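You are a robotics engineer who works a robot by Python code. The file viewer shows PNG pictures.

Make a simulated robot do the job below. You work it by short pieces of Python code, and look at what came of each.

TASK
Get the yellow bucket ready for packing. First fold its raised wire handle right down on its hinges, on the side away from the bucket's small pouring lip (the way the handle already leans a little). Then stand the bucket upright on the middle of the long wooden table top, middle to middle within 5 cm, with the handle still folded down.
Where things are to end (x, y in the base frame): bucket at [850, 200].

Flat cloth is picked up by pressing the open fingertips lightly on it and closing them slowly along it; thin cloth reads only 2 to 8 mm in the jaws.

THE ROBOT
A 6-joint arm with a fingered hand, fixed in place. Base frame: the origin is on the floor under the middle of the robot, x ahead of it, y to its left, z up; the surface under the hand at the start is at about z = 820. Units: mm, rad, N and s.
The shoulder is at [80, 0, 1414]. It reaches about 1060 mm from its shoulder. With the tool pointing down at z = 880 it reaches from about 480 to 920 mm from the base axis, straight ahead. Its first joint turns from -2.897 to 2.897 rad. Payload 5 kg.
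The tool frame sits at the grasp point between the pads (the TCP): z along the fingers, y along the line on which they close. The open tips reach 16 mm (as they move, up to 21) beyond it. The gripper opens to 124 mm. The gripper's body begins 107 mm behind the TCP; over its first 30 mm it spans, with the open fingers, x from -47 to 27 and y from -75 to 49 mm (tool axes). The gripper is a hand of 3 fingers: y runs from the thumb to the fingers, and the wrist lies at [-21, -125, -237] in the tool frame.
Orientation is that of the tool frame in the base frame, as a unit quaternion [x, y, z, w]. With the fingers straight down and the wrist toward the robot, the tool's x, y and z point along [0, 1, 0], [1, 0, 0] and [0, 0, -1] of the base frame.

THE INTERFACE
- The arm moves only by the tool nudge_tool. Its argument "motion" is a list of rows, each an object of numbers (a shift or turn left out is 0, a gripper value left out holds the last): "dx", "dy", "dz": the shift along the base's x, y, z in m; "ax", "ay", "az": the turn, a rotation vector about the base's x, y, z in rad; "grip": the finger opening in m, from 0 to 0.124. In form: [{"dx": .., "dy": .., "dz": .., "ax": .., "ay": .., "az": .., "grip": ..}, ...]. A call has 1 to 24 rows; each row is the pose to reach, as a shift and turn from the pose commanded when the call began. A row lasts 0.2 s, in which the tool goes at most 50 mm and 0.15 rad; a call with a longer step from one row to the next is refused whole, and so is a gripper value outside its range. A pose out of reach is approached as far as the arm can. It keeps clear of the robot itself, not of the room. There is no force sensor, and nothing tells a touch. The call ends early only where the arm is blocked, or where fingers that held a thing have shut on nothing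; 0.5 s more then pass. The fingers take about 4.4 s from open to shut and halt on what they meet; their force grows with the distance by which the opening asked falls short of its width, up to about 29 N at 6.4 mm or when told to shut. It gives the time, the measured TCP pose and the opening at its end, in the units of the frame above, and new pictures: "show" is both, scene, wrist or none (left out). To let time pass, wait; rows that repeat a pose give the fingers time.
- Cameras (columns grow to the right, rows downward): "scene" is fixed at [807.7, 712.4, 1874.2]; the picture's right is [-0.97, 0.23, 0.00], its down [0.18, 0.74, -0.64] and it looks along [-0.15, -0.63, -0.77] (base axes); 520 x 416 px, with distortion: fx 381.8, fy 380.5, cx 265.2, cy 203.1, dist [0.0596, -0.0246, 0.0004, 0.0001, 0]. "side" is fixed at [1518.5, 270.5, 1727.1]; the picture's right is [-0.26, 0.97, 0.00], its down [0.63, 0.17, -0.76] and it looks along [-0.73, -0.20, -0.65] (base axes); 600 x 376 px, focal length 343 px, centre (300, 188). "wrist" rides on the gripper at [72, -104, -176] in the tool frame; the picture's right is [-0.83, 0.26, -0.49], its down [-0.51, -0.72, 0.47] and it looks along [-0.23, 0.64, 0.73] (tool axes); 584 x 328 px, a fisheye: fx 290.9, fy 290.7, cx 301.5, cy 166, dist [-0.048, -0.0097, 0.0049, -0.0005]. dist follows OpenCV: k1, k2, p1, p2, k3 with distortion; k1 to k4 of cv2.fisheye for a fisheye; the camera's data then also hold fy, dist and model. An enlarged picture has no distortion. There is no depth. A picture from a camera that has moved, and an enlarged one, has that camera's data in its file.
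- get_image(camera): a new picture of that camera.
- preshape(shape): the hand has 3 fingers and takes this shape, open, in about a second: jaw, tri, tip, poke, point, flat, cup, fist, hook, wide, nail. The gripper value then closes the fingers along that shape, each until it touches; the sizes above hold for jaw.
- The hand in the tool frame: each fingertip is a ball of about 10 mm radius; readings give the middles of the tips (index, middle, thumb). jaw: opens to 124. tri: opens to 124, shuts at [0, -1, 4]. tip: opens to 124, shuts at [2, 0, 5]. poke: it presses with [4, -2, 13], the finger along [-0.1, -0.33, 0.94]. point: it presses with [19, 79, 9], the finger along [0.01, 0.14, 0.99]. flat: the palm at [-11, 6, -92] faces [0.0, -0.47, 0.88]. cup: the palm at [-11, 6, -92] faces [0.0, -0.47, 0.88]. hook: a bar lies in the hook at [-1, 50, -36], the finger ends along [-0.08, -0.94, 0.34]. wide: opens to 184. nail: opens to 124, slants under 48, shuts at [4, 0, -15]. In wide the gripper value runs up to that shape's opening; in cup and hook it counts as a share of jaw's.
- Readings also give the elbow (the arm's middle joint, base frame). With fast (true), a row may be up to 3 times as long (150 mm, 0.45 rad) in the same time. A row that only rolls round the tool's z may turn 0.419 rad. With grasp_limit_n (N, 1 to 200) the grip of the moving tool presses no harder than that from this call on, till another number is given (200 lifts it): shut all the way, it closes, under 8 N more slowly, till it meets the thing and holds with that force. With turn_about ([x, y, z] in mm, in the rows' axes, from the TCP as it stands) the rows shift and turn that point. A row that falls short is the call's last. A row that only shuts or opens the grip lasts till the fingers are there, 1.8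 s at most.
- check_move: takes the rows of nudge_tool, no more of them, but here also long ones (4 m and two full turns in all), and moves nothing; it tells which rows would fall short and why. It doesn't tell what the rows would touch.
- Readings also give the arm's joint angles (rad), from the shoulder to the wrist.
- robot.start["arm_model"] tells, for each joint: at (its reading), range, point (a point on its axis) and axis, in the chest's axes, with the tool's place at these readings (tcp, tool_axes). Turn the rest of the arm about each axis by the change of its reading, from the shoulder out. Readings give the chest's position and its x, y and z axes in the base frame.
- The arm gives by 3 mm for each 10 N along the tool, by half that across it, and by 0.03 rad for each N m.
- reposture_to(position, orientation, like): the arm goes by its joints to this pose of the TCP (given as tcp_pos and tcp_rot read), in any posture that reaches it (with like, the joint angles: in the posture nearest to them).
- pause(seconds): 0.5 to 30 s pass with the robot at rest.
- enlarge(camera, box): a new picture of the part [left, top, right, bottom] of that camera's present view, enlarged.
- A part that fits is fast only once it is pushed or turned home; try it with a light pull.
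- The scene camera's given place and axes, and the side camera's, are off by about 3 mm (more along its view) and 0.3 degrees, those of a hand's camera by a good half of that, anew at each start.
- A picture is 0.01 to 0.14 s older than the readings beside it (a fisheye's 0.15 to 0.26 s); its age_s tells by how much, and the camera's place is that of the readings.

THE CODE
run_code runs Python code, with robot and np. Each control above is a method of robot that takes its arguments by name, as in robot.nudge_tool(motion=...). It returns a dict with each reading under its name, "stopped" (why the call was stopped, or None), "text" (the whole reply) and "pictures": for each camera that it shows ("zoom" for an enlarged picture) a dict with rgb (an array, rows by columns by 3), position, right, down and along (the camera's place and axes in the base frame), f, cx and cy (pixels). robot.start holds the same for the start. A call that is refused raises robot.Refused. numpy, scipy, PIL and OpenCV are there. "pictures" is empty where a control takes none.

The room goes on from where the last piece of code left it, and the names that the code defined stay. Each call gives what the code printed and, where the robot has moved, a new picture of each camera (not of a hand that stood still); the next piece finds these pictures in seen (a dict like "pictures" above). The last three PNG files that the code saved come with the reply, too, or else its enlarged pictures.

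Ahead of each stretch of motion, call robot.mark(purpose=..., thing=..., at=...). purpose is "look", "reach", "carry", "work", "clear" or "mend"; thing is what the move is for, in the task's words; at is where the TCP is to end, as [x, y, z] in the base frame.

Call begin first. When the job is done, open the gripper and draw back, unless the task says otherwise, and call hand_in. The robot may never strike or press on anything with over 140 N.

Request:
begin()

```text
The code runs in /workdir/runs/start0.
t: 0.0
tcp_pos: [660.2, -395.8, 1286.4]
tcp_rot: [0.707, 0.707, 0.0, -0.001]
gripper_width: 123.9
shape: jaw
fingertips: [[9.2, 71.0, 5.0], [-15.8, 72.6, 5.5], [-1.1, -72.6, 2.0]]
joint angles: [0.74, 1.051, 0.0, 1.497, 0.463, -1.998, -0.428]
elbow: [360.1, -253.6, 1243.6]
chest position: [-0.1, 0.0, 1412.8]
chest axes: [[1.0, 0.0, 0.0], [0.0, 1.0, 0.0001], [0.0, -0.0001, 1.0]]
at 0 s; pictures: scene, wrist, side
```

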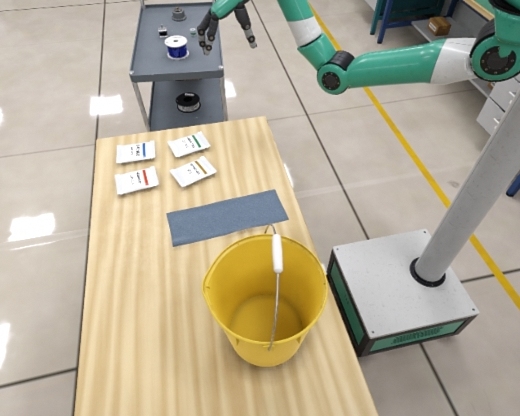

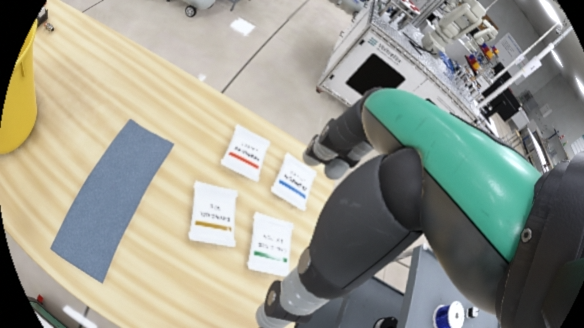

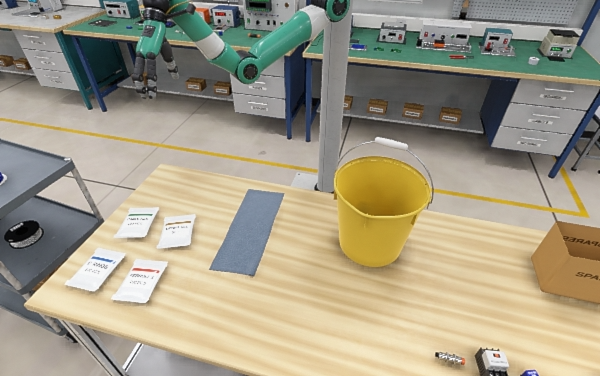

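```python
from PIL import Image
print(robot.start.keys())
print(robot.start['arm_model'])
for k,p in robot.start['pictures'].items():
    print(k,{a:b for a,b in p.items() if a!='rgb'})
zs=robot.enlarge(camera='scene',box=[185,210,345,380])
zd=robot.enlarge(camera='side',box=[315,125,455,275])
for z in (zs,zd):
    print({a:b for a,b in z['pictures']['zoom'].items() if a!='rgb'}, z['pictures']['zoom']['rgb'].shape)
```

```text
dict_keys(['stopped', 'text', 't', 'tcp_pos', 'tcp_rot', 'gripper_width', 'shape', 'fingertips', 'joint angles', 'elbow', 'chest position', 'chest axes', 'pictures', 'arm_model'])
{'at': [0.74072, 1.05104, 0.0, 1.49802, 0.46269, -1.99805, -0.42708], 'range': [[-2.86234, 2.86234], [-1.15192, 2.16421], [0.0, 0.0], [0.03491, 2.56563], [-2.86234, 2.86234], [-2.00713, 0.95993], [-3.00197, 3.00197]], 'point': [[80.0, 0.1, 106.9], [80.0, 0.1, 0.2], [159.7, -72.8, -61.6], [360.3, -256.3, -171.5], [433.1, -322.8, -96.0], [536.2, -417.1, 111.6], [578.4, -417.1, 55.7]], 'axis': [[0.0, -0.0001, -1.0], [-0.6748, -0.738, 0.0], [0.0, 0.0, 0.0], [-0.6748, -0.738, 0.0], [0.4122, -0.3769, 0.8295], [-0.3307, -0.9102, -0.2492], [0.6019, 0.0, -0.7986]], 'slides': [False, False, False, False, False, False, False], 'tcp': [661.1, -395.8, -125.9], 'tool_axes': [[0.0, 1.0, -0.0001], [1.0, 0.0, 0.0001], [0.0001, -0.0001, -1.0]]}
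scene {'position': array([ 807.7,  712.4, 1874.2]), 'right': array([-0.9723,  0.2338,  0.    ]), 'down': array([ 0.1789,  0.7441, -0.6437]), 'along': array([-0.1505, -0.6258, -0.7653]), 'f': 381.8, 'cx': 265.2, 'cy': 203.1, 'fy': 380.5, 'dist': array([ 0.0596, -0.0246,  0.0004,  0.0001,  0.    ]), 'model': 'radial', 'age_s': 0.049}
wrist {'position': array([ 555.1, -323.9, 1462.2]), 'right': array([ 0.2618, -0.8299,  0.4926]), 'down': array([-0.7218, -0.5072, -0.471 ]), 'along': array([ 0.6407, -0.2323, -0.7318]), 'f': 290.9, 'cx': 301.5, 'cy': 166.0, 'fy': 290.7, 'dist': array([-0.048 , -0.0097,  0.0049, -0.0005]), 'model': 'fisheye', 'age_s': 0.205}
side {'position': array([1518.5,  270.5, 1727.1]), 'right': array([-0.2608,  0.9654,  0.    ]), 'down': array([ 0.6281,  0.1696, -0.7595]), 'along': array([-0.7332, -0.198 , -0.6506]), 'f': 342.6, 'cx': 300.0, 'cy': 188.0, 'age_s': 0.05}
{'position': array([ 807.7,  712.4, 1874.2]), 'right': array([-0.9723,  0.2338,  0.    ]), 'down': array([ 0.1789,  0.7441, -0.6437]), 'along': array([-0.1505, -0.6258, -0.7653]), 'f': 945.5, 'cx': 260.4, 'cy': -17.2, 'age_s': 0.049} (417, 520, 3)
{'position': array([1518.5,  270.5, 1727.1]), 'right': array([-0.2608,  0.9654,  0.    ]), 'down': array([ 0.6281,  0.1696, -0.7595]), 'along': array([-0.7332, -0.198 , -0.6506]), 'f': 858.7, 'cx': 86.9, 'cy': 157.9, 'age_s': 0.05} (376, 600, 3)
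at 0 s; pictures: 002_zoom.png, 003_zoom.png
```

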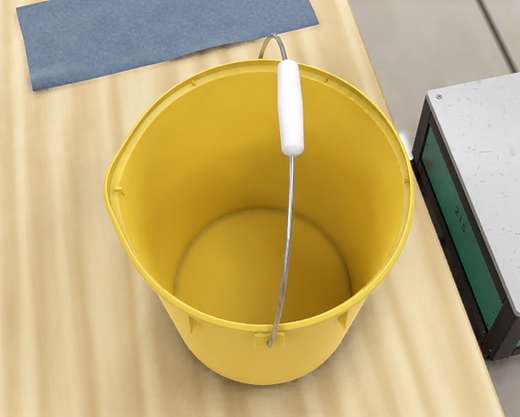

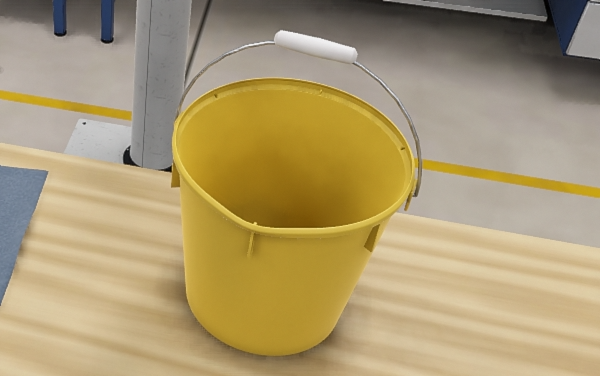

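```python
import cv2
def ray(p,u,v):
    f=p['f']; fy=p.get('fy',f)
    if 'dist' in p:
        K=np.array([[f,0,p['cx']],[0,fy,p['cy']],[0,0,1.]])
        pt=np.array([[[u,v]]],float)
        if p['model']=='fisheye': x,y=cv2.fisheye.undistortPoints(pt,K,np.array(p['dist']))[0,0]
        else: x,y=cv2.undistortPoints(pt,K,np.array(p['dist']))[0,0]
    else: x,y=(u-p['cx'])/f,(v-p['cy'])/fy
    d=x*np.array(p['right'])+y*np.array(p['down'])+np.array(p['along'])
    return np.array(p['position'],float),d/np.linalg.norm(d)
def proj(p,P):
    P=np.atleast_2d(P).astype(float)-p['position']
    c=np.stack([P@p['right'],P@p['down'],P@p['along']],1)
    f=p['f']; fy=p.get('fy',f)
    K=np.array([[f,0,p['cx']],[0,fy,p['cy']],[0,0,1.]])
    if 'dist' in p:
        if p['model']=='fisheye': return cv2.fisheye.projectPoints(c[:,None,:],np.zeros(3),np.zeros(3),K,np.array(p['dist']))[0][:,0]
        return cv2.projectPoints(c,np.zeros(3),np.zeros(3),K,np.array(p['dist']))[0][:,0]
    return np.stack([c[:,0]/c[:,2]*f+p['cx'],c[:,1]/c[:,2]*fy+p['cy']],1)
def tri(*obs):
    A=np.zeros((3,3));b=np.zeros(3);R=[]
    for p,u,v in obs:
        o,d=ray(p,u,v);M=np.eye(3)-np.outer(d,d);A+=M;b+=M@o;R.append((o,M))
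    X=np.linalg.solve(A,b)
    return X,[round(float(np.linalg.norm(M@(X-o))),1) for o,M in R]
def onz(p,u,v,z):
    o,d=ray(p,u,v);return o+d*(z-o[2])/d[2]
def zoom(cam,box): return robot.enlarge(camera=cam,box=box)['pictures']['zoom']
def save(p,name,s=2):
    im=p['rgb'] if isinstance(p,dict) else p
    Image.fromarray(np.asarray(im,np.uint8)).resize((int(im.shape[1]*s),int(im.shape[0]*s)),Image.BICUBIC).save(name)
np.set_printoptions(precision=3,suppress=True)
S1=zs['pictures']['zoom'];D1=zd['pictures']['zoom']
save(S1,'s1.png');save(D1,'d1.png')
print('grip ends',tri((S1,288,62),(D1,276,37)),tri((S1,292.5,153),(D1,356,57)))
print('hinge',tri((S1,270,343),(D1,413,196)))
P0=robot.start['pictures']
print('table corners',tri((P0['scene'],265,117),(P0['side'],161,164)),tri((P0['scene'],97,139),(P0['side'],24,304)))
```

```text
grip ends (array([ 674.83 ,  260.462, 1206.53 ]), [1.5, 1.5]) (array([ 693.908,  347.775, 1207.369]), [1.5, 1.5])
hinge (array([ 734.367,  440.574, 1061.267]), [1.8, 1.8])
table corners (array([ 478.235, -661.51 ,  801.317]), [0.2, 0.2]) (array([1202.196, -664.854,  806.436]), [2.9, 2.9])
at 0 s; pictures: s1.png, d1.png
```

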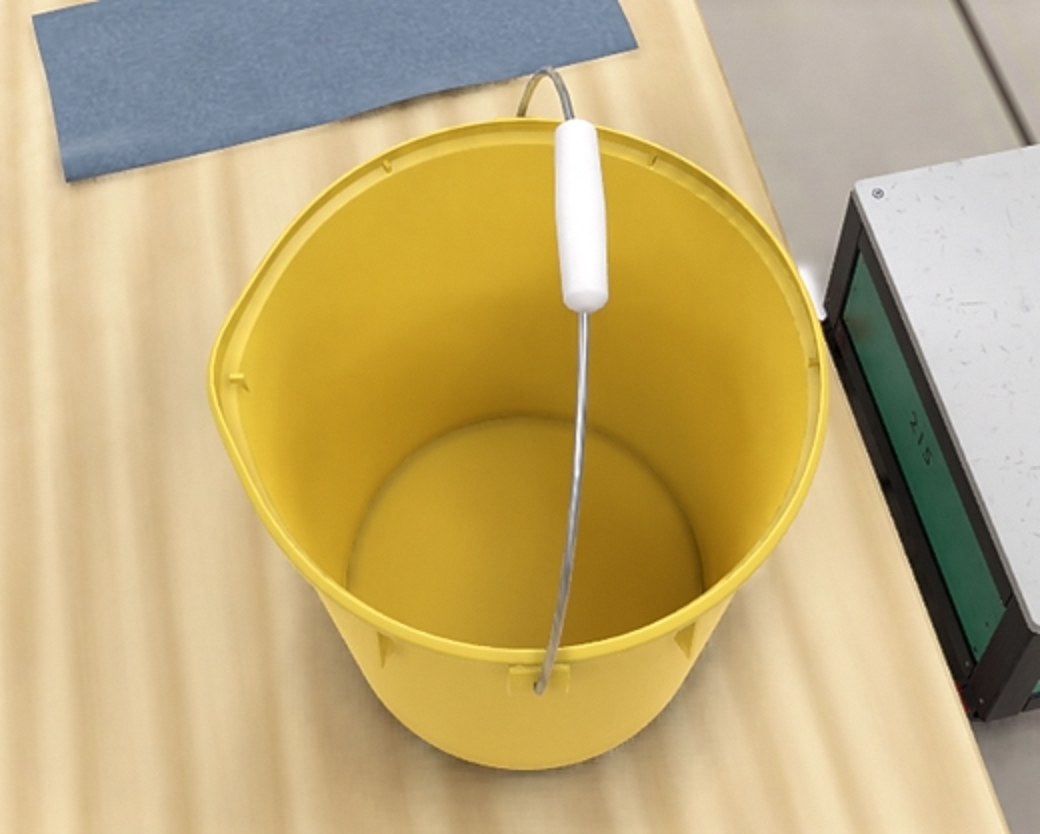

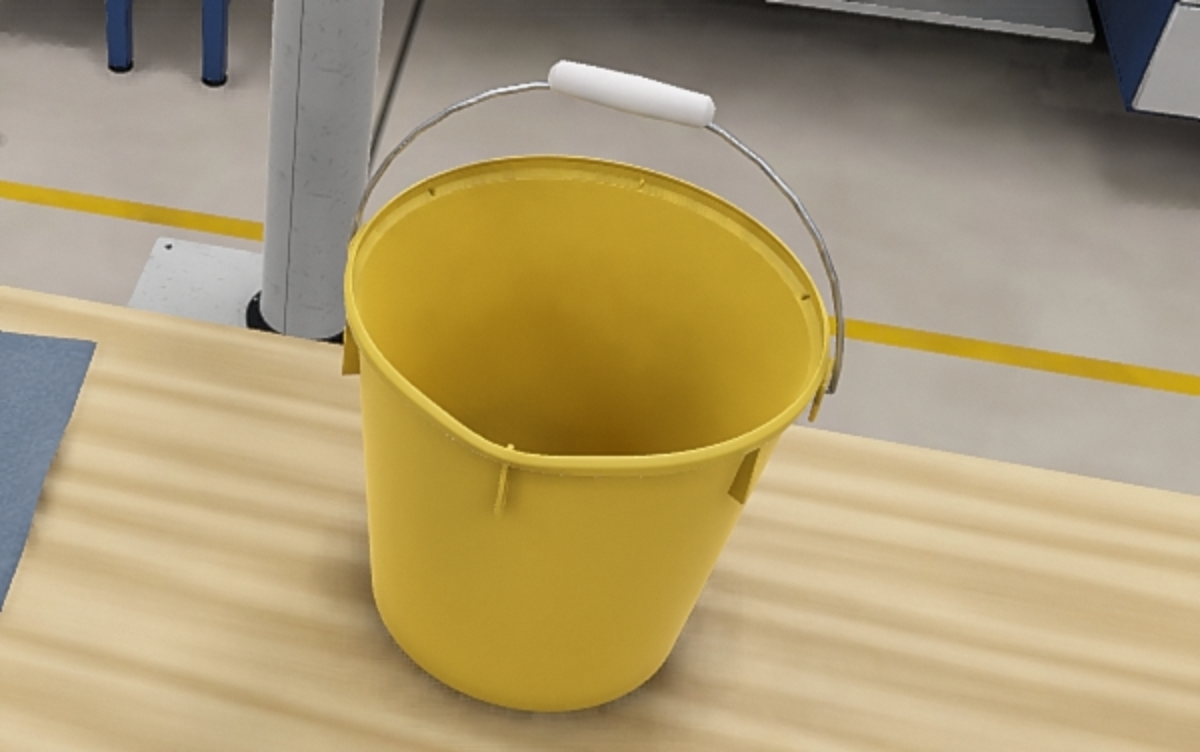

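```python
from scipy.optimize import least_squares
print('ribs')
ribs=[tri((S1,238/2,378/2),(D1,511/2,446/2)),tri((S1,653/2,160/2),(D1,432/2,190/2)),tri((S1,813/2,361/2),(D1,642/2,182/2))]
for r in ribs: print(r)
A=zoom('scene',[150,175,300,260]);B=zoom('side',[190,180,300,285])
save(A,'a.png');save(B,'b.png')
rimS=np.array([(400,141),(460,124),(640,133),(700,164),(760,215),(805,285),(828,370),(820,460),(785,535),(730,596),(660,640),(590,659),(500,661),(430,648),(360,618),(300,570),(330,185)])/2
rimD=np.array([(400,196),(470,164),(550,154),(640,166),(720,198),(790,252),(822,305),(826,365),(790,420),(740,452),(680,470),(345,290),(358,240)])/2
def res(x,obs):
    r=[]
    for p,pts in obs:
        for u,v in pts:
            r.append(np.linalg.norm(onz(p,u,v,x[2])[:2]-x[:2])-x[3])
    return r
f=least_squares(res,[700,300,1080,135],args=([(S1,rimS),(D1,rimD)],));print(f.x,f.fun)
bS=np.array([(400,715),(450,753),(525,770),(590,756),(650,715)])/2
bD=np.array([(380,615),(420,668),(480,700),(550,712),(610,700),(655,674)])/2
f2=least_squares(res,[700,300,820,100],args=([(S1,bS),(D1,bD)],));print(f2.x,f2.fun)
```

```text
ribs
(array([ 838.189,  273.505, 1074.296]), [1.3, 1.3])
(array([ 614.609,  197.948, 1070.512]), [0.6, 0.6])
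(array([ 573.891,  327.144, 1073.18 ]), [1.1, 1.1])
[ 705.572  299.26  1078.166  140.875] [ 1.467  0.814  3.39   2.194  1.308  0.016 -0.32  -0.419 -0.667 -0.551
 -0.204 -1.375 -2.586 -2.327 -1.733 -1.68  -0.467 -4.168 -1.083  1.769
  2.263  0.528 -0.709 -0.966  0.413  1.615  3.802  5.895 -2.33  -3.891]
[707.102 299.275 811.515 100.223] [-2.296 -0.952 -0.331 -0.755 -0.731  0.733  0.182 -0.891  0.037  0.675
  4.328]
at 0 s; pictures: a.png, b.png
```

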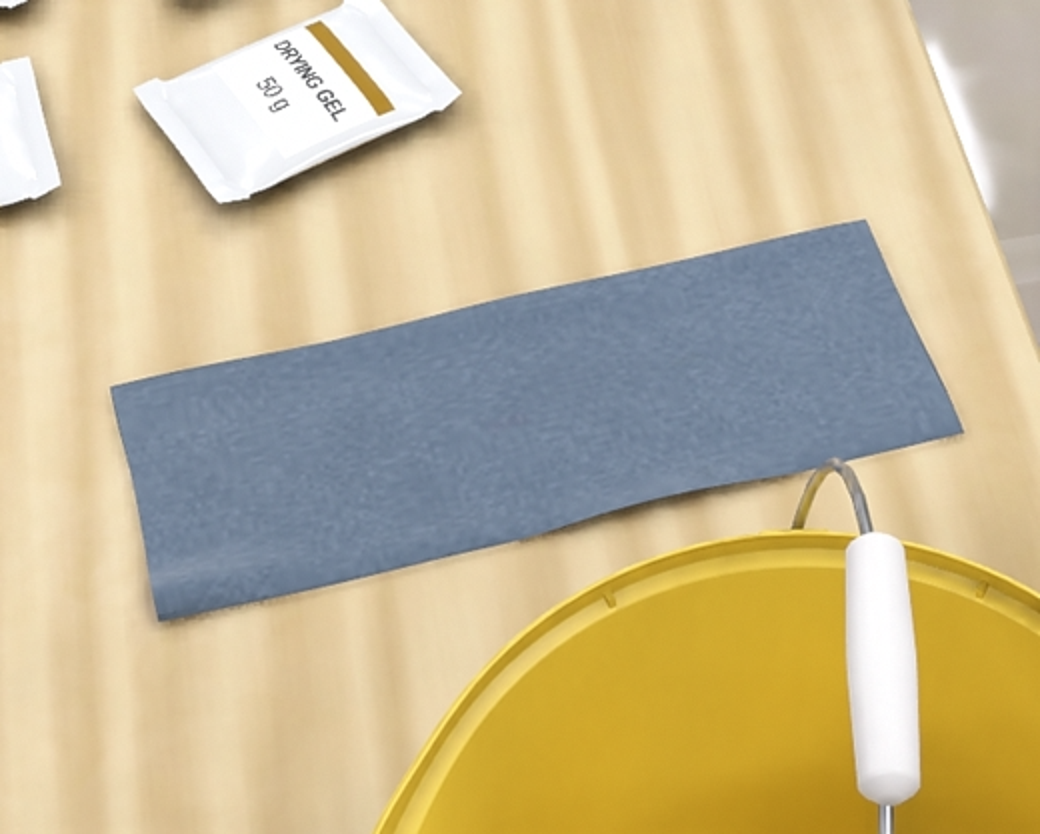

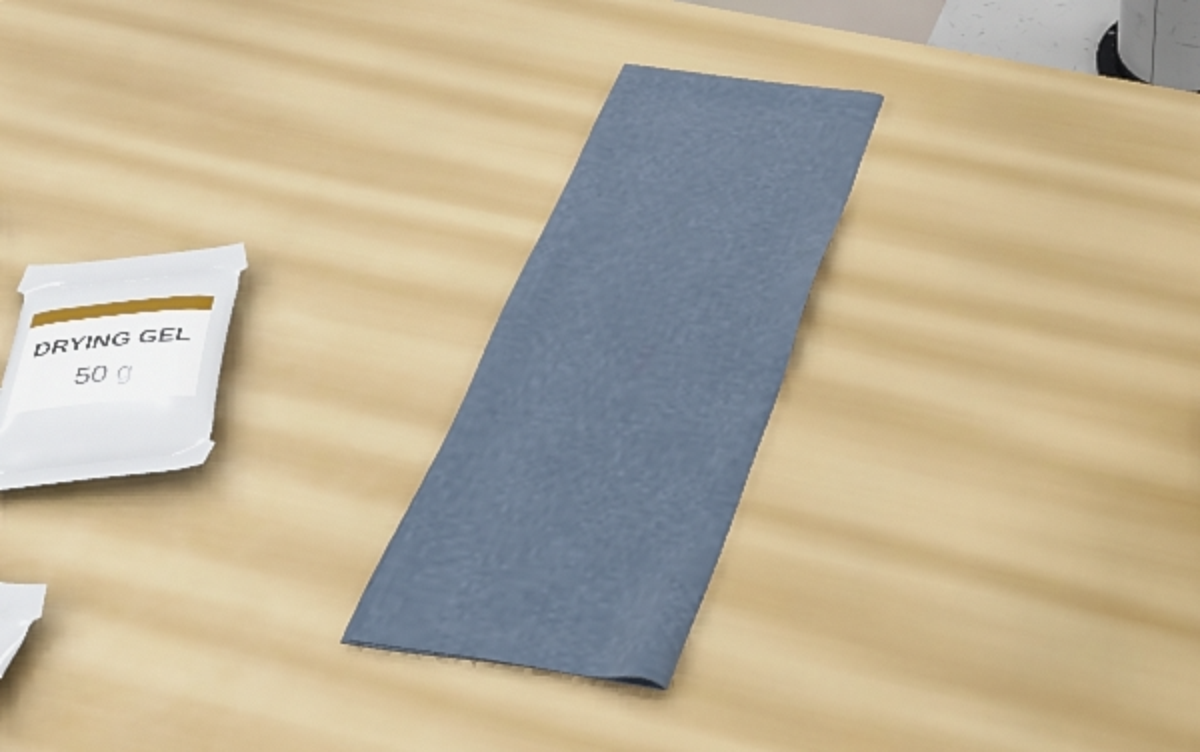

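```python
for a,b in [((110,387),(341,641)),((158,621),(668,688)),((963,433),(883,96)),((865,219),(625,64))]:
    print(tri((A,a[0]/2,a[1]/2),(B,b[0]/2,b[1]/2)))
H1=zoom('scene',[230,310,310,374]);save(H1,'h1.png')
H2=zoom('scene',[185,0,275,72]);save(H2,'h2.png')
H3=zoom('side',[100,35,210,105]);save(H3,'h3.png')
```

```text
(array([ 951.784, -187.571,  814.185]), [2.7, 2.7])
(array([939.49 , -35.841, 818.216]), [2.8, 2.8])
(array([536.883, -59.88 , 813.837]), [1.0, 1.0])
(array([ 548.993, -210.397,  814.507]), [1.6, 1.6])
at 0 s; pictures: h1.png, h2.png, h3.png
```

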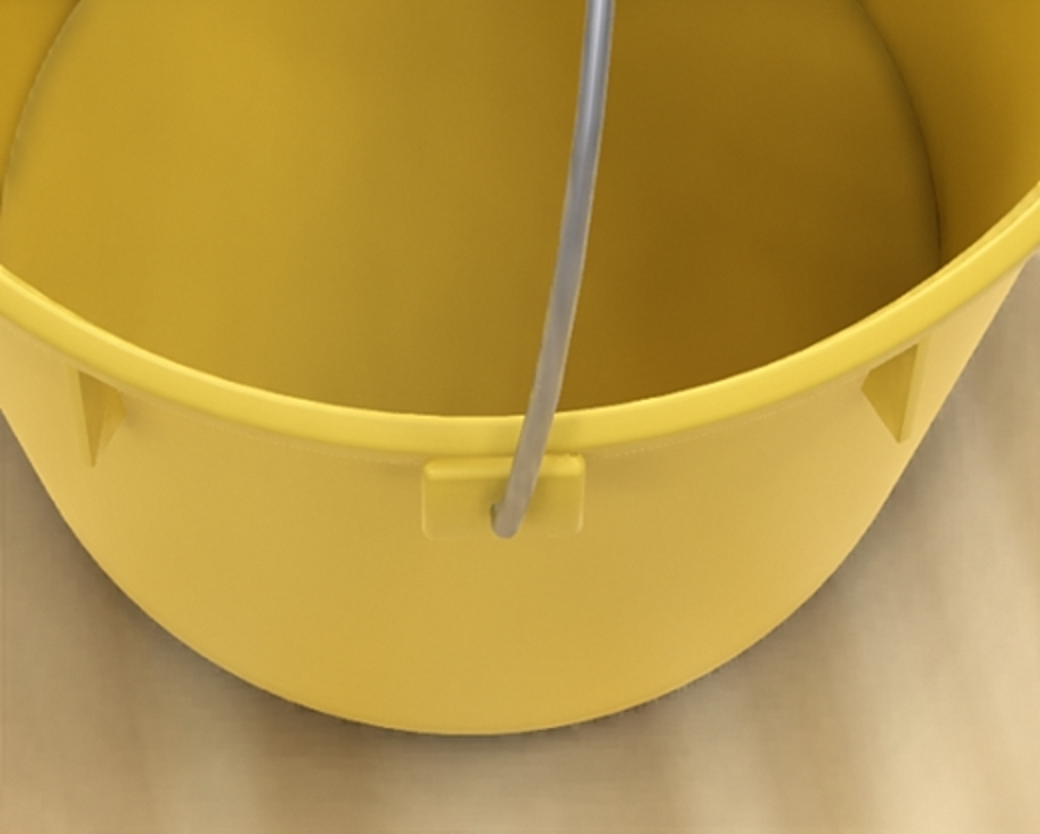

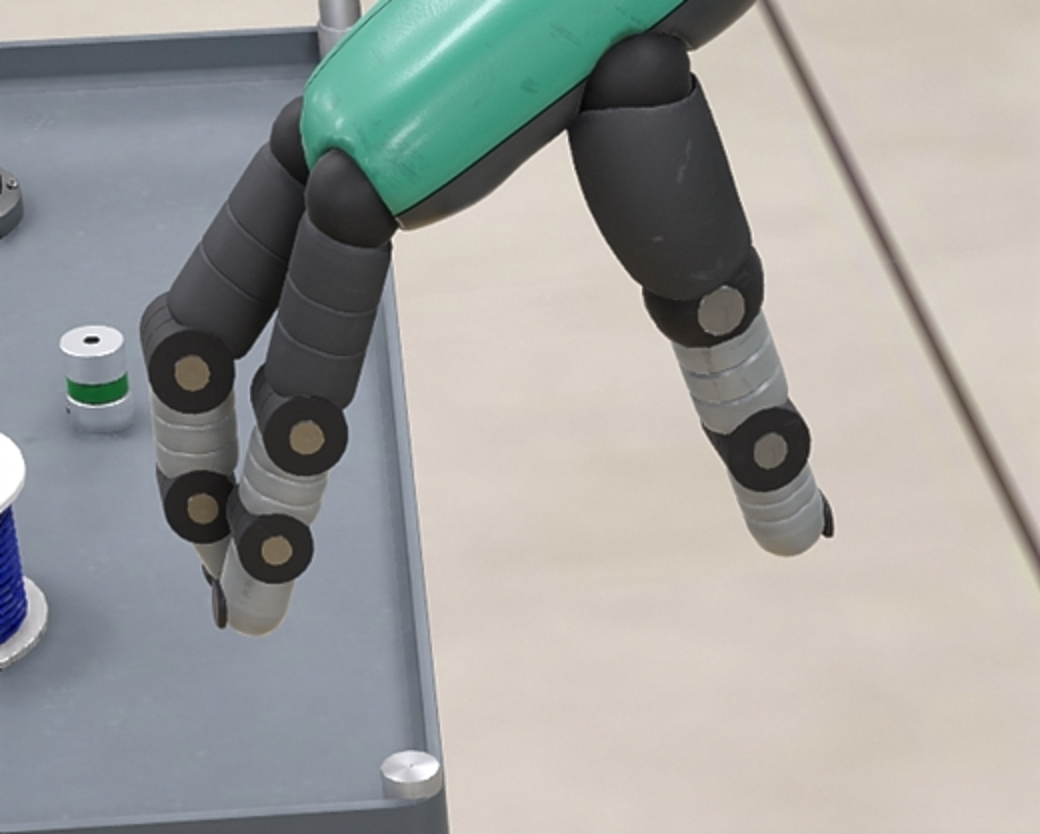

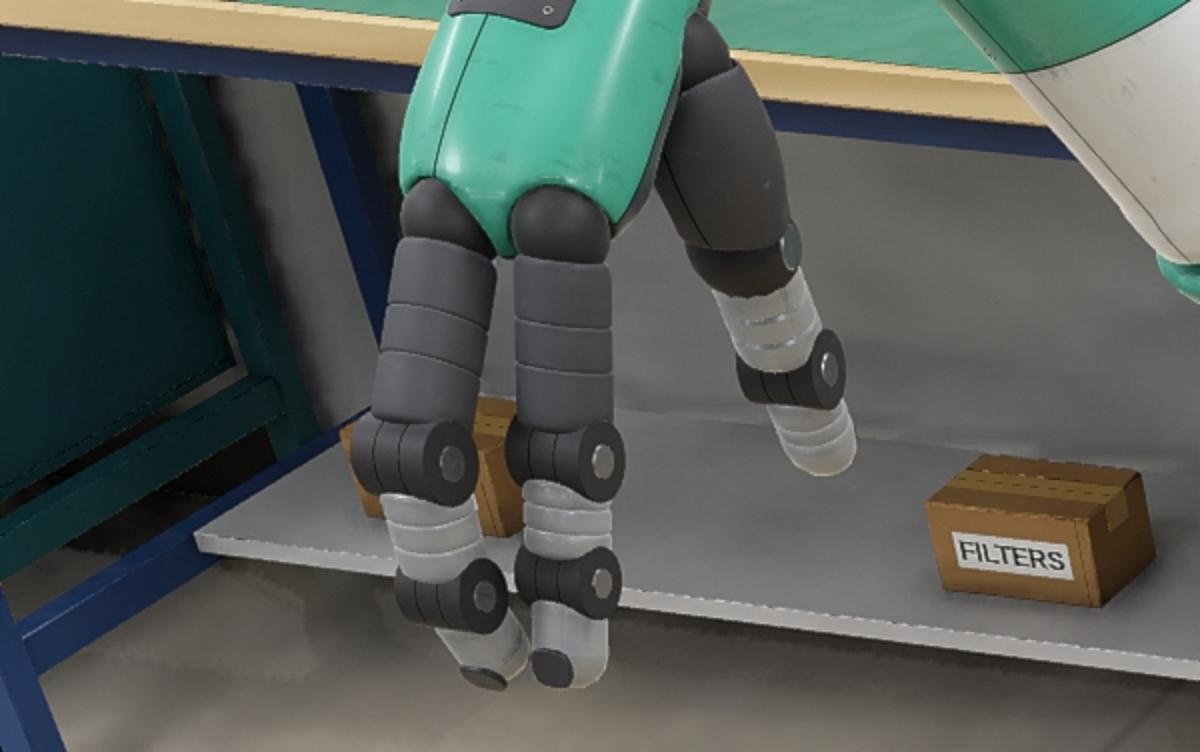

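```python
from scipy.spatial.transform import Rotation as Rot, Slerp
st=robot.start
R0=Rot.from_quat(st['tcp_rot']);T0=np.array(st['tcp_pos'])
def tool(X): return R0.inv().apply(X-T0)
for n,a,b in [('thumb',(785,525),(825,445)),('index',(255,602),(572,652)),('iDIP',(277,550),(602,582)),('iPIP',(306,437),(603,461)),('iMCP',(350,198),(560,230)),('tIP',(769,451),(829,369)),('tMP',(721,311),(791,247)),('tCMC',(636,85),(695,50))]:
    X,e=tri((H2,a[0]/2,a[1]/2),(H3,b[0]/2,b[1]/2));print(n,X,e,tool(X))
print(R0.apply(st['fingertips'])+T0)
am=st['arm_model'];CH=np.array(st['chest position'])
def fk(q,pts=False):
    R=np.eye(3);t=np.zeros(3);P=[]
    for i in range(7):
        ax=np.array(am['axis'][i]);p=np.array(am['point'][i])
        P.append(R@p+t+CH)
        if np.linalg.norm(ax)<.5: continue
        Ri=Rot.from_rotvec(ax/np.linalg.norm(ax)*(q[i]-am['at'][i])).as_matrix()
        t=R@(p-Ri@p)+t;R=R@Ri
    out=(R@np.array(am['tcp'])+t+CH,Rot.from_matrix(R@np.array(am['tool_axes']).T))
    return out+(np.array(P),) if pts else out
idx=[0,1,3,4,5,6];rg=np.array(am['range'])[idx]
def ik(T,R,q0):
    def full(x):
        q=np.zeros(7);q[idx]=x;return q
    def r(x):
        t,Rr=fk(full(x));return np.r_[t-T,300*(Rr*R.inv()).as_rotvec()]
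    s=least_squares(r,np.clip(np.array(q0)[idx],rg[:,0]+1e-4,rg[:,1]-1e-4),bounds=(rg[:,0],rg[:,1]))
    return full(s.x),np.linalg.norm(s.fun)
G1=zoom('scene',[240,218,320,282]);save(G1,'g1.png')
G2=zoom('side',[345,130,445,215]);save(G2,'g2.png')
```

```text
thumb [ 578.665 -401.527 1278.118] [0.4, 0.4] [ -5.739 -81.523   8.389]
index [ 721.855 -394.888 1277.921] [0.5, 0.5] [ 0.9   61.666  8.393]
iDIP [ 715.507 -383.882 1296.864] [0.7, 0.7] [ 11.933  55.292 -10.525]
iPIP [ 705.218 -380.862 1326.942] [0.7, 0.7] [ 14.995  44.96  -40.584]
iMCP [ 687.511 -388.037 1381.391] [0.6, 0.6] [  7.898  27.176 -95.019]
tIP [ 584.903 -389.427 1305.14 ] [0.5, 0.5] [  6.4   -75.323 -18.625]
tMP [ 597.436 -383.489 1345.954] [0.5, 0.5] [ 12.395 -62.848 -59.447]
tCMC [ 616.135 -384.904 1404.072] [1.1, 1.1] [  11.062  -44.231 -117.594]
[[ 731.193 -386.593 1281.313]
 [ 732.792 -411.592 1280.775]
 [ 587.597 -396.897 1284.501]]
at 0 s; pictures: g1.png, g2.png
```

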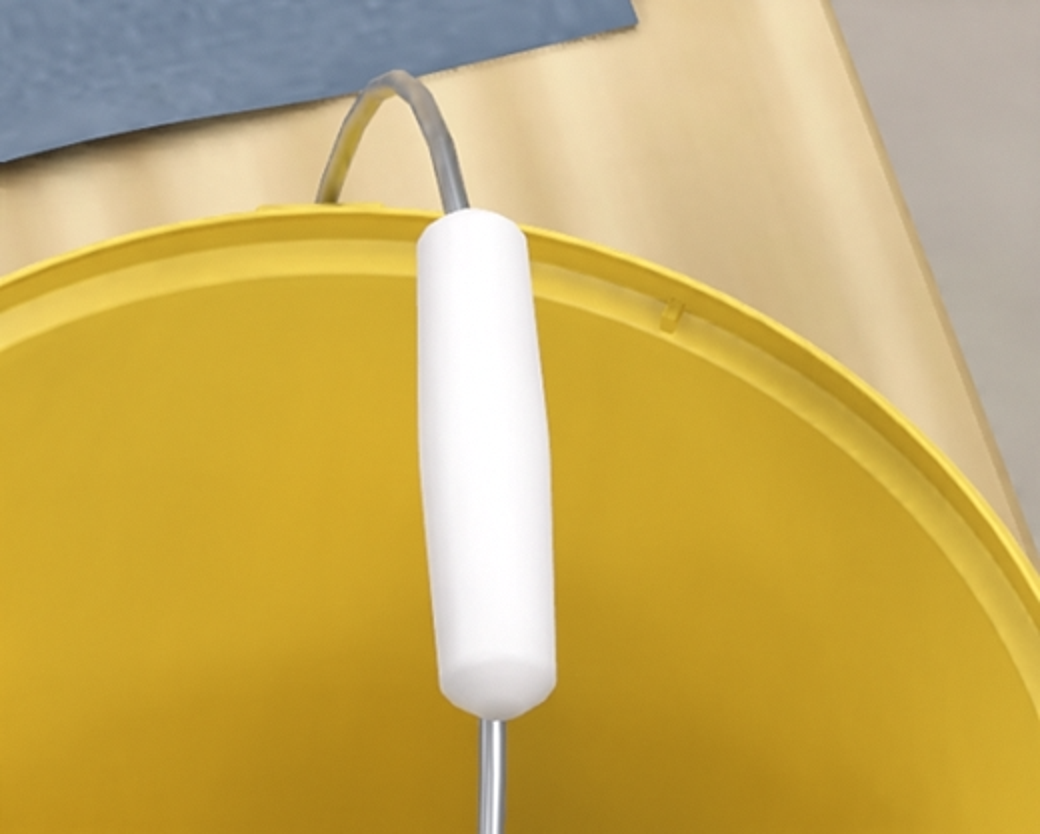

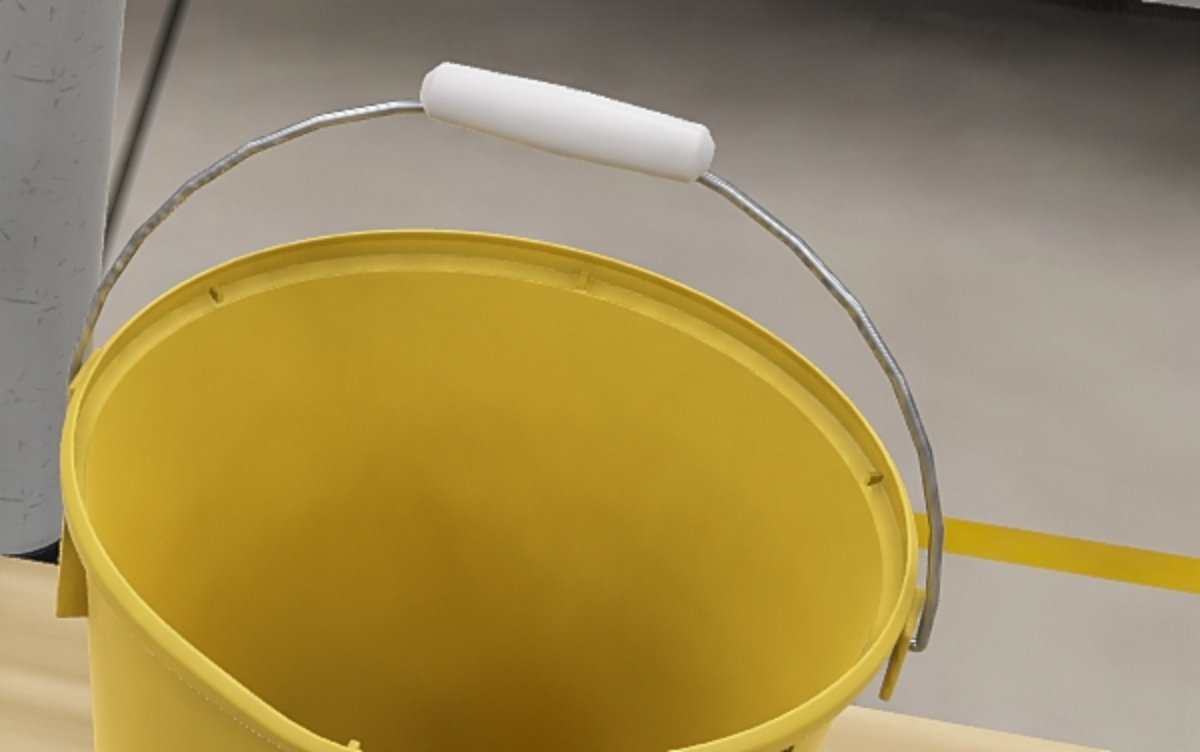

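```python
def camid(p): return 0 if abs(p['position'][0]-807.7)<1 else 1
CAL=np.zeros(12)
def cor(p,c=None):
    c=(CAL if c is None else c)[6*camid(p):][:6];R=Rot.from_rotvec(c[3:])
    q={k:v for k,v in p.items()}
    q['position']=p['position']+c[:3]
    for k in('right','down','along'):q[k]=R.apply(p[k])
    return q
ft=R0.apply(st['fingertips'])+T0
known=[(H2,785,525,ft[2]),(H3,825,445,ft[2]),(H2,255,602,ft[0]),(H3,572,652,ft[0])]
pairs=[((A,110,387),(B,341,641),822),((A,963,433),(B,883,96),822),((A,865,219),(B,625,64),822),
 ((G1,673,314),(G2,215,294),None),((H1,505,525),(G2,918,644),None),((S1,813,361),(G2,584,281),None),((G1,497,688),(G2,706,153),None)]
def cres(c):
    r=list(c/np.tile([3,3,3,.0052,.0052,.0052],2))
    for p,u,v,X in known:
        o,d=ray(cor(p,c),u/2,v/2);r+=list(np.cross(X-o,d)/1.5)
    for a,b,z in pairs:
        ra=[ray(cor(p,c),u/2,v/2) for p,u,v in(a,b)]
        n=np.cross(ra[0][1],ra[1][1]);n/=np.linalg.norm(n);r.append((ra[0][0]-ra[1][0])@n/1.5)
        if z: r.append((tri(*[(cor(p,c),u/2,v/2) for p,u,v in(a,b)])[0][2]-z)/6)
    return r
s=least_squares(cres,np.zeros(12),x_scale=np.tile([3,3,3,.005,.005,.005],2));CAL=s.x;print(CAL,s.cost)
def T2(a,b): return tri(*[(cor(p),u/2,v/2) for p,u,v in(a,b)])
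for a,b,z in pairs: print(T2(a,b))
print('grip other end',T2((G1,470,238),(G2,430,90)))
print(least_squares(res,[700,300,1080,135],args=([(cor(S1),rimS),(cor(D1),rimD)],)).x)
print(least_squares(res,[700,300,820,100],args=([(cor(S1),bS),(cor(D1),bD)],)).x)
Rd=Rot.from_matrix(np.array([[0,1,0],[1,0,0],[0,0,-1.]]).T)
def ori(yaw,pitch,roll=0): return Rot.from_euler('z',yaw,degrees=True)*Rot.from_euler('y',-pitch,degrees=True)*Rot.from_euler('x',roll,degrees=True)*Rd
q=np.array(st['joint angles'])
for T,o in [((680,310,1260),(-12,20)),((660,310,1190),(-12,20)),((560,330,1150),(-12,30)),((510,340,1020),(-12,35)),((620,200,1040),(50,10)),((760,100,1040),(50,10)),((690,175,1040),(78,10)),((825,75,1040),(78,10)),((825,75,1040),(78,10,-20)),((585,330,1040),(-12,10)),((725,227,1040),(-12,10))]:
    q,e=ik(np.array(T),ori(*o),q);print(T,o,q,round(e,1),fk(q,True)[2][3],ori(*o).apply([0,0,1]))
```

```text
[ 1.326  0.742  0.394  0.     0.001  0.007 -0.37  -0.481 -0.58   0.
  0.002  0.001] 5.4981981926094825
(array([ 956.404, -182.425,  821.543]), [0.4, 0.4])
(array([543.276, -57.614, 820.998]), [0.3, 0.3])
(array([ 556.598, -206.411,  822.627]), [0.3, 0.3])
(array([ 619.032,  197.742, 1073.811]), [0.1, 0.1])
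(array([ 736.932,  442.238, 1066.249]), [0.3, 0.3])
(array([ 576.749,  325.97 , 1074.75 ]), [0.2, 0.2])
(array([ 696.206,  346.035, 1210.801]), [0.2, 0.2])
grip other end (array([ 678.966,  261.849, 1208.029]), [0.4, 0.4])
[ 708.33   299.746 1081.788  140.34 ]
[709.266 299.051 820.208 102.121]
(680, 310, 1260) (-12, 20) [-0.688  0.746  0.     1.902 -0.74  -1.805  0.39 ] 0.0 [ 319.937  197.487 1135.148] [ 0.335 -0.071 -0.94 ]
(660, 310, 1190) (-12, 20) [-0.714  0.589  0.     1.95  -0.744 -1.733  0.476] 0.0 [ 279.04   172.426 1089.845] [ 0.335 -0.071 -0.94 ]
(560, 330, 1150) (-12, 30) [-0.952  0.334  0.     2.121 -1.009 -1.641  0.622] 0.0 [ 180.553  141.257 1033.885] [ 0.489 -0.104 -0.866]
(510, 340, 1020) (-12, 35) [-1.09   0.082  0.     1.985 -1.165 -1.493  1.015] 0.0 [ 113.894   65.087 1002.624] [ 0.561 -0.119 -0.819]
(620, 200, 1040) (50, 10) [-0.133  0.3    0.     2.029  0.517 -1.647 -0.513] 0.0 [ 238.842   21.322 1028.196] [ 0.112  0.133 -0.985]
(760, 100, 1040) (50, 10) [ 0.067  0.58   0.     1.558  0.632 -1.574 -0.749] 0.0 [ 340.022  -17.391 1087.704] [ 0.112  0.133 -0.985]
(690, 175, 1040) (78, 10) [-0.017  0.591  0.     1.54   0.82  -1.796 -1.011] 0.0 [ 343.922    4.4   1090.417] [ 0.036  0.17  -0.985]
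(825, 75, 1040) (78, 10) [ 0.122  0.99   0.     0.779  0.819 -1.643 -1.367] 0.0 [ 445.905  -45.034 1218.606] [ 0.036  0.17  -0.985]
(825, 75, 1040) (78, 10, -20) [ 0.11   0.723  0.     1.278  0.766 -1.523 -1.404] 0.0 [ 382.329  -33.288 1128.029] [ 0.368  0.089 -0.925]
(585, 330, 1040) (-12, 10) [-0.79   0.355  0.     1.941 -0.672 -1.728  0.691] 0.0 [ 207.742  128.991 1037.729] [ 0.17  -0.036 -0.985]
(725, 227, 1040) (-12, 10) [-0.464  0.463  0.     1.763 -0.474 -1.533  0.518] 0.0 [ 277.476   98.845 1059.45 ] [ 0.17  -0.036 -0.985]
at 0 s; pictures: none, as the robot has not moved
```

```python
C=np.array([708.5,300,1066.]);YAW=-11.4
L=np.array([np.cos(np.radians(YAW)),np.sin(np.radians(YAW)),0]);AX=np.array([-L[1],L[0],0]);Z=np.array([0,0,1.])
cmd={'T':T0.copy(),'R':Rd}
def rows(poses):
    out=[]
    for T,R,g in poses:
        d=(np.array(T)-cmd['T'])/1000;a=(R*cmd['R'].inv()).as_rotvec()
        r=dict(dx=d[0],dy=d[1],dz=d[2],ax=a[0],ay=a[1],az=a[2])
        if g is not None:r['grip']=g/1000
        out.append({k:float(v) for k,v in r.items()})
    return out
def go(poses,**k):
    global last
    last=robot.nudge_tool(motion=rows(poses),**k)
    cmd['T']=np.array(poses[-1][0],float);cmd['R']=poses[-1][1]
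    print(last['text']);print('stopped',last['stopped'],'cmd',cmd['T'],'err',np.array(last['tcp_pos'])-cmd['T'],(Rot.from_quat(last['tcp_rot'])*cmd['R'].inv()).as_rotvec())
    return last
def ease(n,a=.25,b=.3):
    t=np.linspace(0,1,1001);v=np.minimum(1,np.minimum(t/a,(1-t)/b))+.05;s=np.cumsum(v);s=(s-s[0])/(s[-1]-s[0])
    return np.interp(np.arange(1,n+1)/n,t,s)
def bez(P,ss):
    from math import comb
    P=np.array(P,float);n=len(P)-1;t=np.linspace(0,1,600)[:,None]
    X=sum(comb(n,i)*t**i*(1-t)**(n-i)*P[i] for i in range(n+1))
    d=np.r_[0,np.cumsum(np.linalg.norm(np.diff(X,axis=0),axis=1))];d/=d[-1]
    return np.stack([np.interp(ss,d,X[:,k]) for k in range(3)],1)
def slerp(Ra,Rb,s): return Rot.from_rotvec((Rb*Ra.inv()).as_rotvec()*float(np.clip(s,0,1)))*Ra
def arc(th,r): return C+r*(np.cos(np.radians(th))*Z-np.sin(np.radians(th))*L)
F=np.array([-3.5,50,7]);R1=ori(YAW,15)
T1=arc(8.5,145)+36*L-5*Z-R1.apply(F)
ss=ease(22)
X=bez([T0,T0+[0,300,0],T1+[-10,-50,130],T1],ss)
poses=[(x,slerp(Rd,R1,s/.85),124-44*min(1,s/.8)) for x,s in zip(X,ss)]
print(X[-8:],np.linalg.norm(np.diff(X,axis=0),axis=1).max())
ck=robot.check_move(motion=rows(poses));print(ck['text'])
```

```text
[[ 666.047  165.139 1280.042]
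 [ 667.428  208.201 1270.682]
 [ 668.922  244.158 1258.381]
 [ 670.459  271.933 1243.65 ]
 [ 671.919  291.193 1227.885]
 [ 673.137  302.671 1213.545]
 [ 673.97   308.379 1203.15 ]
 [ 674.353  310.456 1198.228]] 45.32823038175648
would fall short: row 3, 4, 5, 6, 7, 8, 9, 10, 11, 12, 13, 14, 15, 16, 17, 18, 19, 20 (row 3: joint 5 at its end (1 is at the shoulder); short by 23.0 mm and 0.0 rad; another posture of the arm reaches the last pose)
fingertips at the last pose, as now bent (base frame): [[745.0, 305.0, 1214.0], [742.0, 281.0, 1213.0], [608.0, 324.0, 1179.0]]
at 0 s; pictures: scene, wrist, side
```

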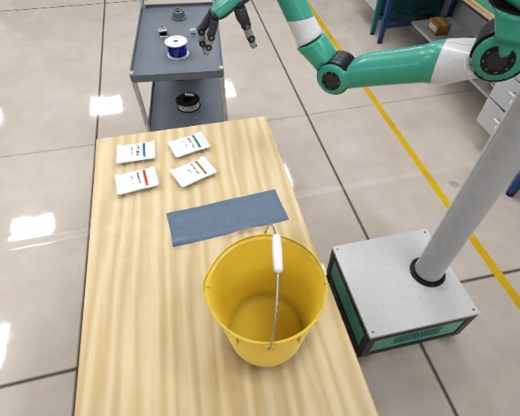

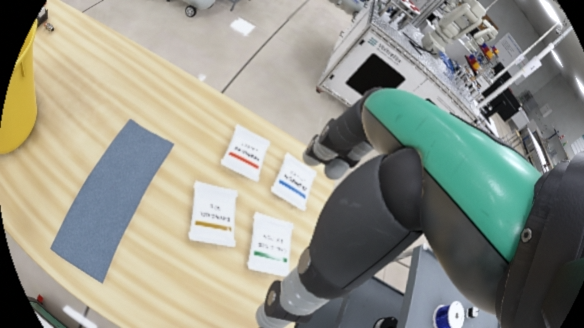

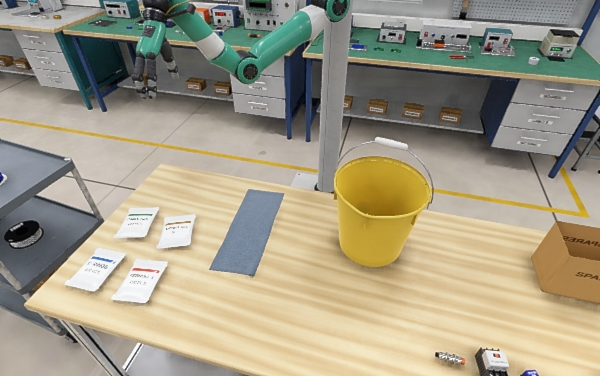

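```python
R1=ori(YAW,22)
T1=arc(8.5,145)+36*L-5*Z-R1.apply(F)
X=bez([T0,T0+[15,300,-5],T1+[-10,-50,110],T1],ss)
sm=lambda s:1-(1-min(1,s))**2
poses=[(x,ori(YAW*min(1,s/.85),22*sm(s/.55)),124-44*min(1,s/.8)) for x,s in zip(X,ss)]
def chk(poses,q=None):
    q=np.array((last if 'last' in globals() else st)['joint angles']) if q is None else q;Q=[];E=[]
    for T,R,g in poses:
        q,e=ik(T,R,q);Q.append(q);E.append(e)
    Q=np.array(Q);print('min',Q.min(0),'max',Q.max(0),'err',round(max(E),2));return max(E)<.5
ok=chk(poses)
ck=robot.check_move(motion=rows(poses));print(ck['text'])
if ok and 'would fall short: row' not in ck['text']:
    robot.mark(purpose='reach',thing="bucket's wire handle",at=T1.round().tolist())
    go(poses)
```

```text
min [-0.701  0.59   0.     1.527 -0.741 -1.999 -0.414] max [ 0.737  1.037  0.     2.324  0.48  -1.677  0.479] err 0.0
every row is in reach
fingertips at the last pose, as now bent (base frame): [[744.0, 306.0, 1216.0], [741.0, 281.0, 1216.0], [612.0, 323.0, 1165.0]]
t: 4.9
tcp_pos: [676.5, 311.4, 1192.8]
tcp_rot: [0.76, 0.621, 0.123, 0.149]
gripper_width: 82.5
shape: jaw
fingertips: [[8.9, 50.2, 4.7], [-15.5, 49.8, 5.8], [0.0, -51.0, 3.6]]
joint angles: [-0.702, 0.59, 0.0, 1.927, -0.742, -1.674, 0.482]
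elbow: [280.4, 171.2, 1089.5]
joints allow a turn about the tool's z of: [0.873, -1.92]
chest position: [-0.1, 0.1, 1412.8]
chest axes: [[1.0, 0.0, 0.0], [0.0, 1.0, 0.0], [0.0, 0.0, 1.0]]
stopped None cmd [ 675.457  310.233 1192.167] err [1.043 1.167 0.633] [ 0.001 -0.005 -0.001]
at 5 s; pictures: scene, wrist, side
```

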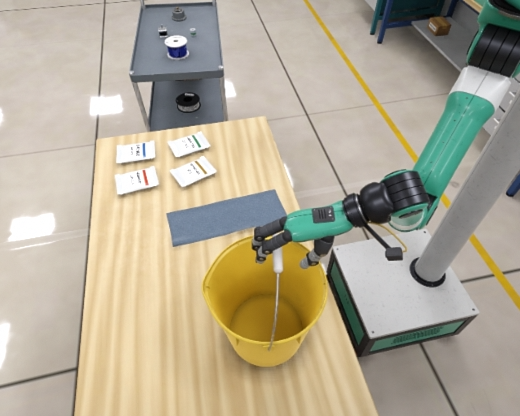

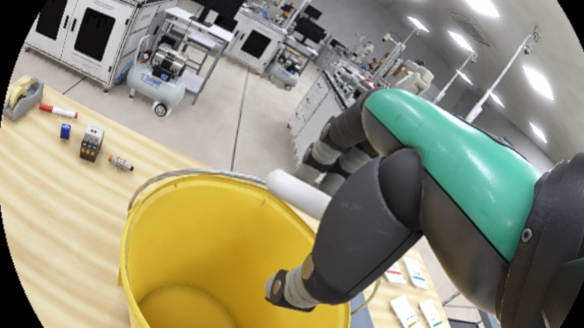

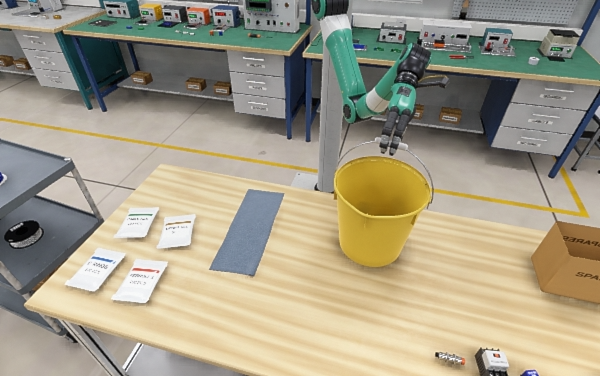

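```python
def tips(r=None):
    r=r or last;return Rot.from_quat(r['tcp_rot']).apply(r['fingertips'])+np.array(r['tcp_pos'])
def over(p,name,pts,s=2,fixed=True):
    im=cv2.resize(np.ascontiguousarray(p['rgb']).astype(np.uint8),None,fx=s,fy=s,interpolation=cv2.INTER_CUBIC)
    for u,v in proj(cor(p) if fixed else p,np.array(pts)): cv2.circle(im,(int(round(u*s)),int(round(v*s))),2,(255,0,0),-1)
    Image.fromarray(im).save(name)
def ring(c,z,r,n=36): return [np.array([c[0]+r*np.cos(a),c[1]+r*np.sin(a),z]) for a in np.arange(n)*2*np.pi/n]
pts=list(tips())+[arc(8.5,145)+43*AX,arc(8.5,145)-43*AX]+ring(C,1082,140)
print(tips())
a=zoom('scene',[235,205,335,285]);b=zoom('side',[345,110,445,175])
over(a,'a.png',pts);over(b,'b.png',pts);over(seen['wrist'],'w.png',pts,fixed=False)
```

```text
[[ 725.537  310.5   1207.495]
 [ 720.729  286.58  1206.279]
 [ 631.594  320.559 1170.138]]
at 5 s; pictures: a.png, b.png, w.png
```

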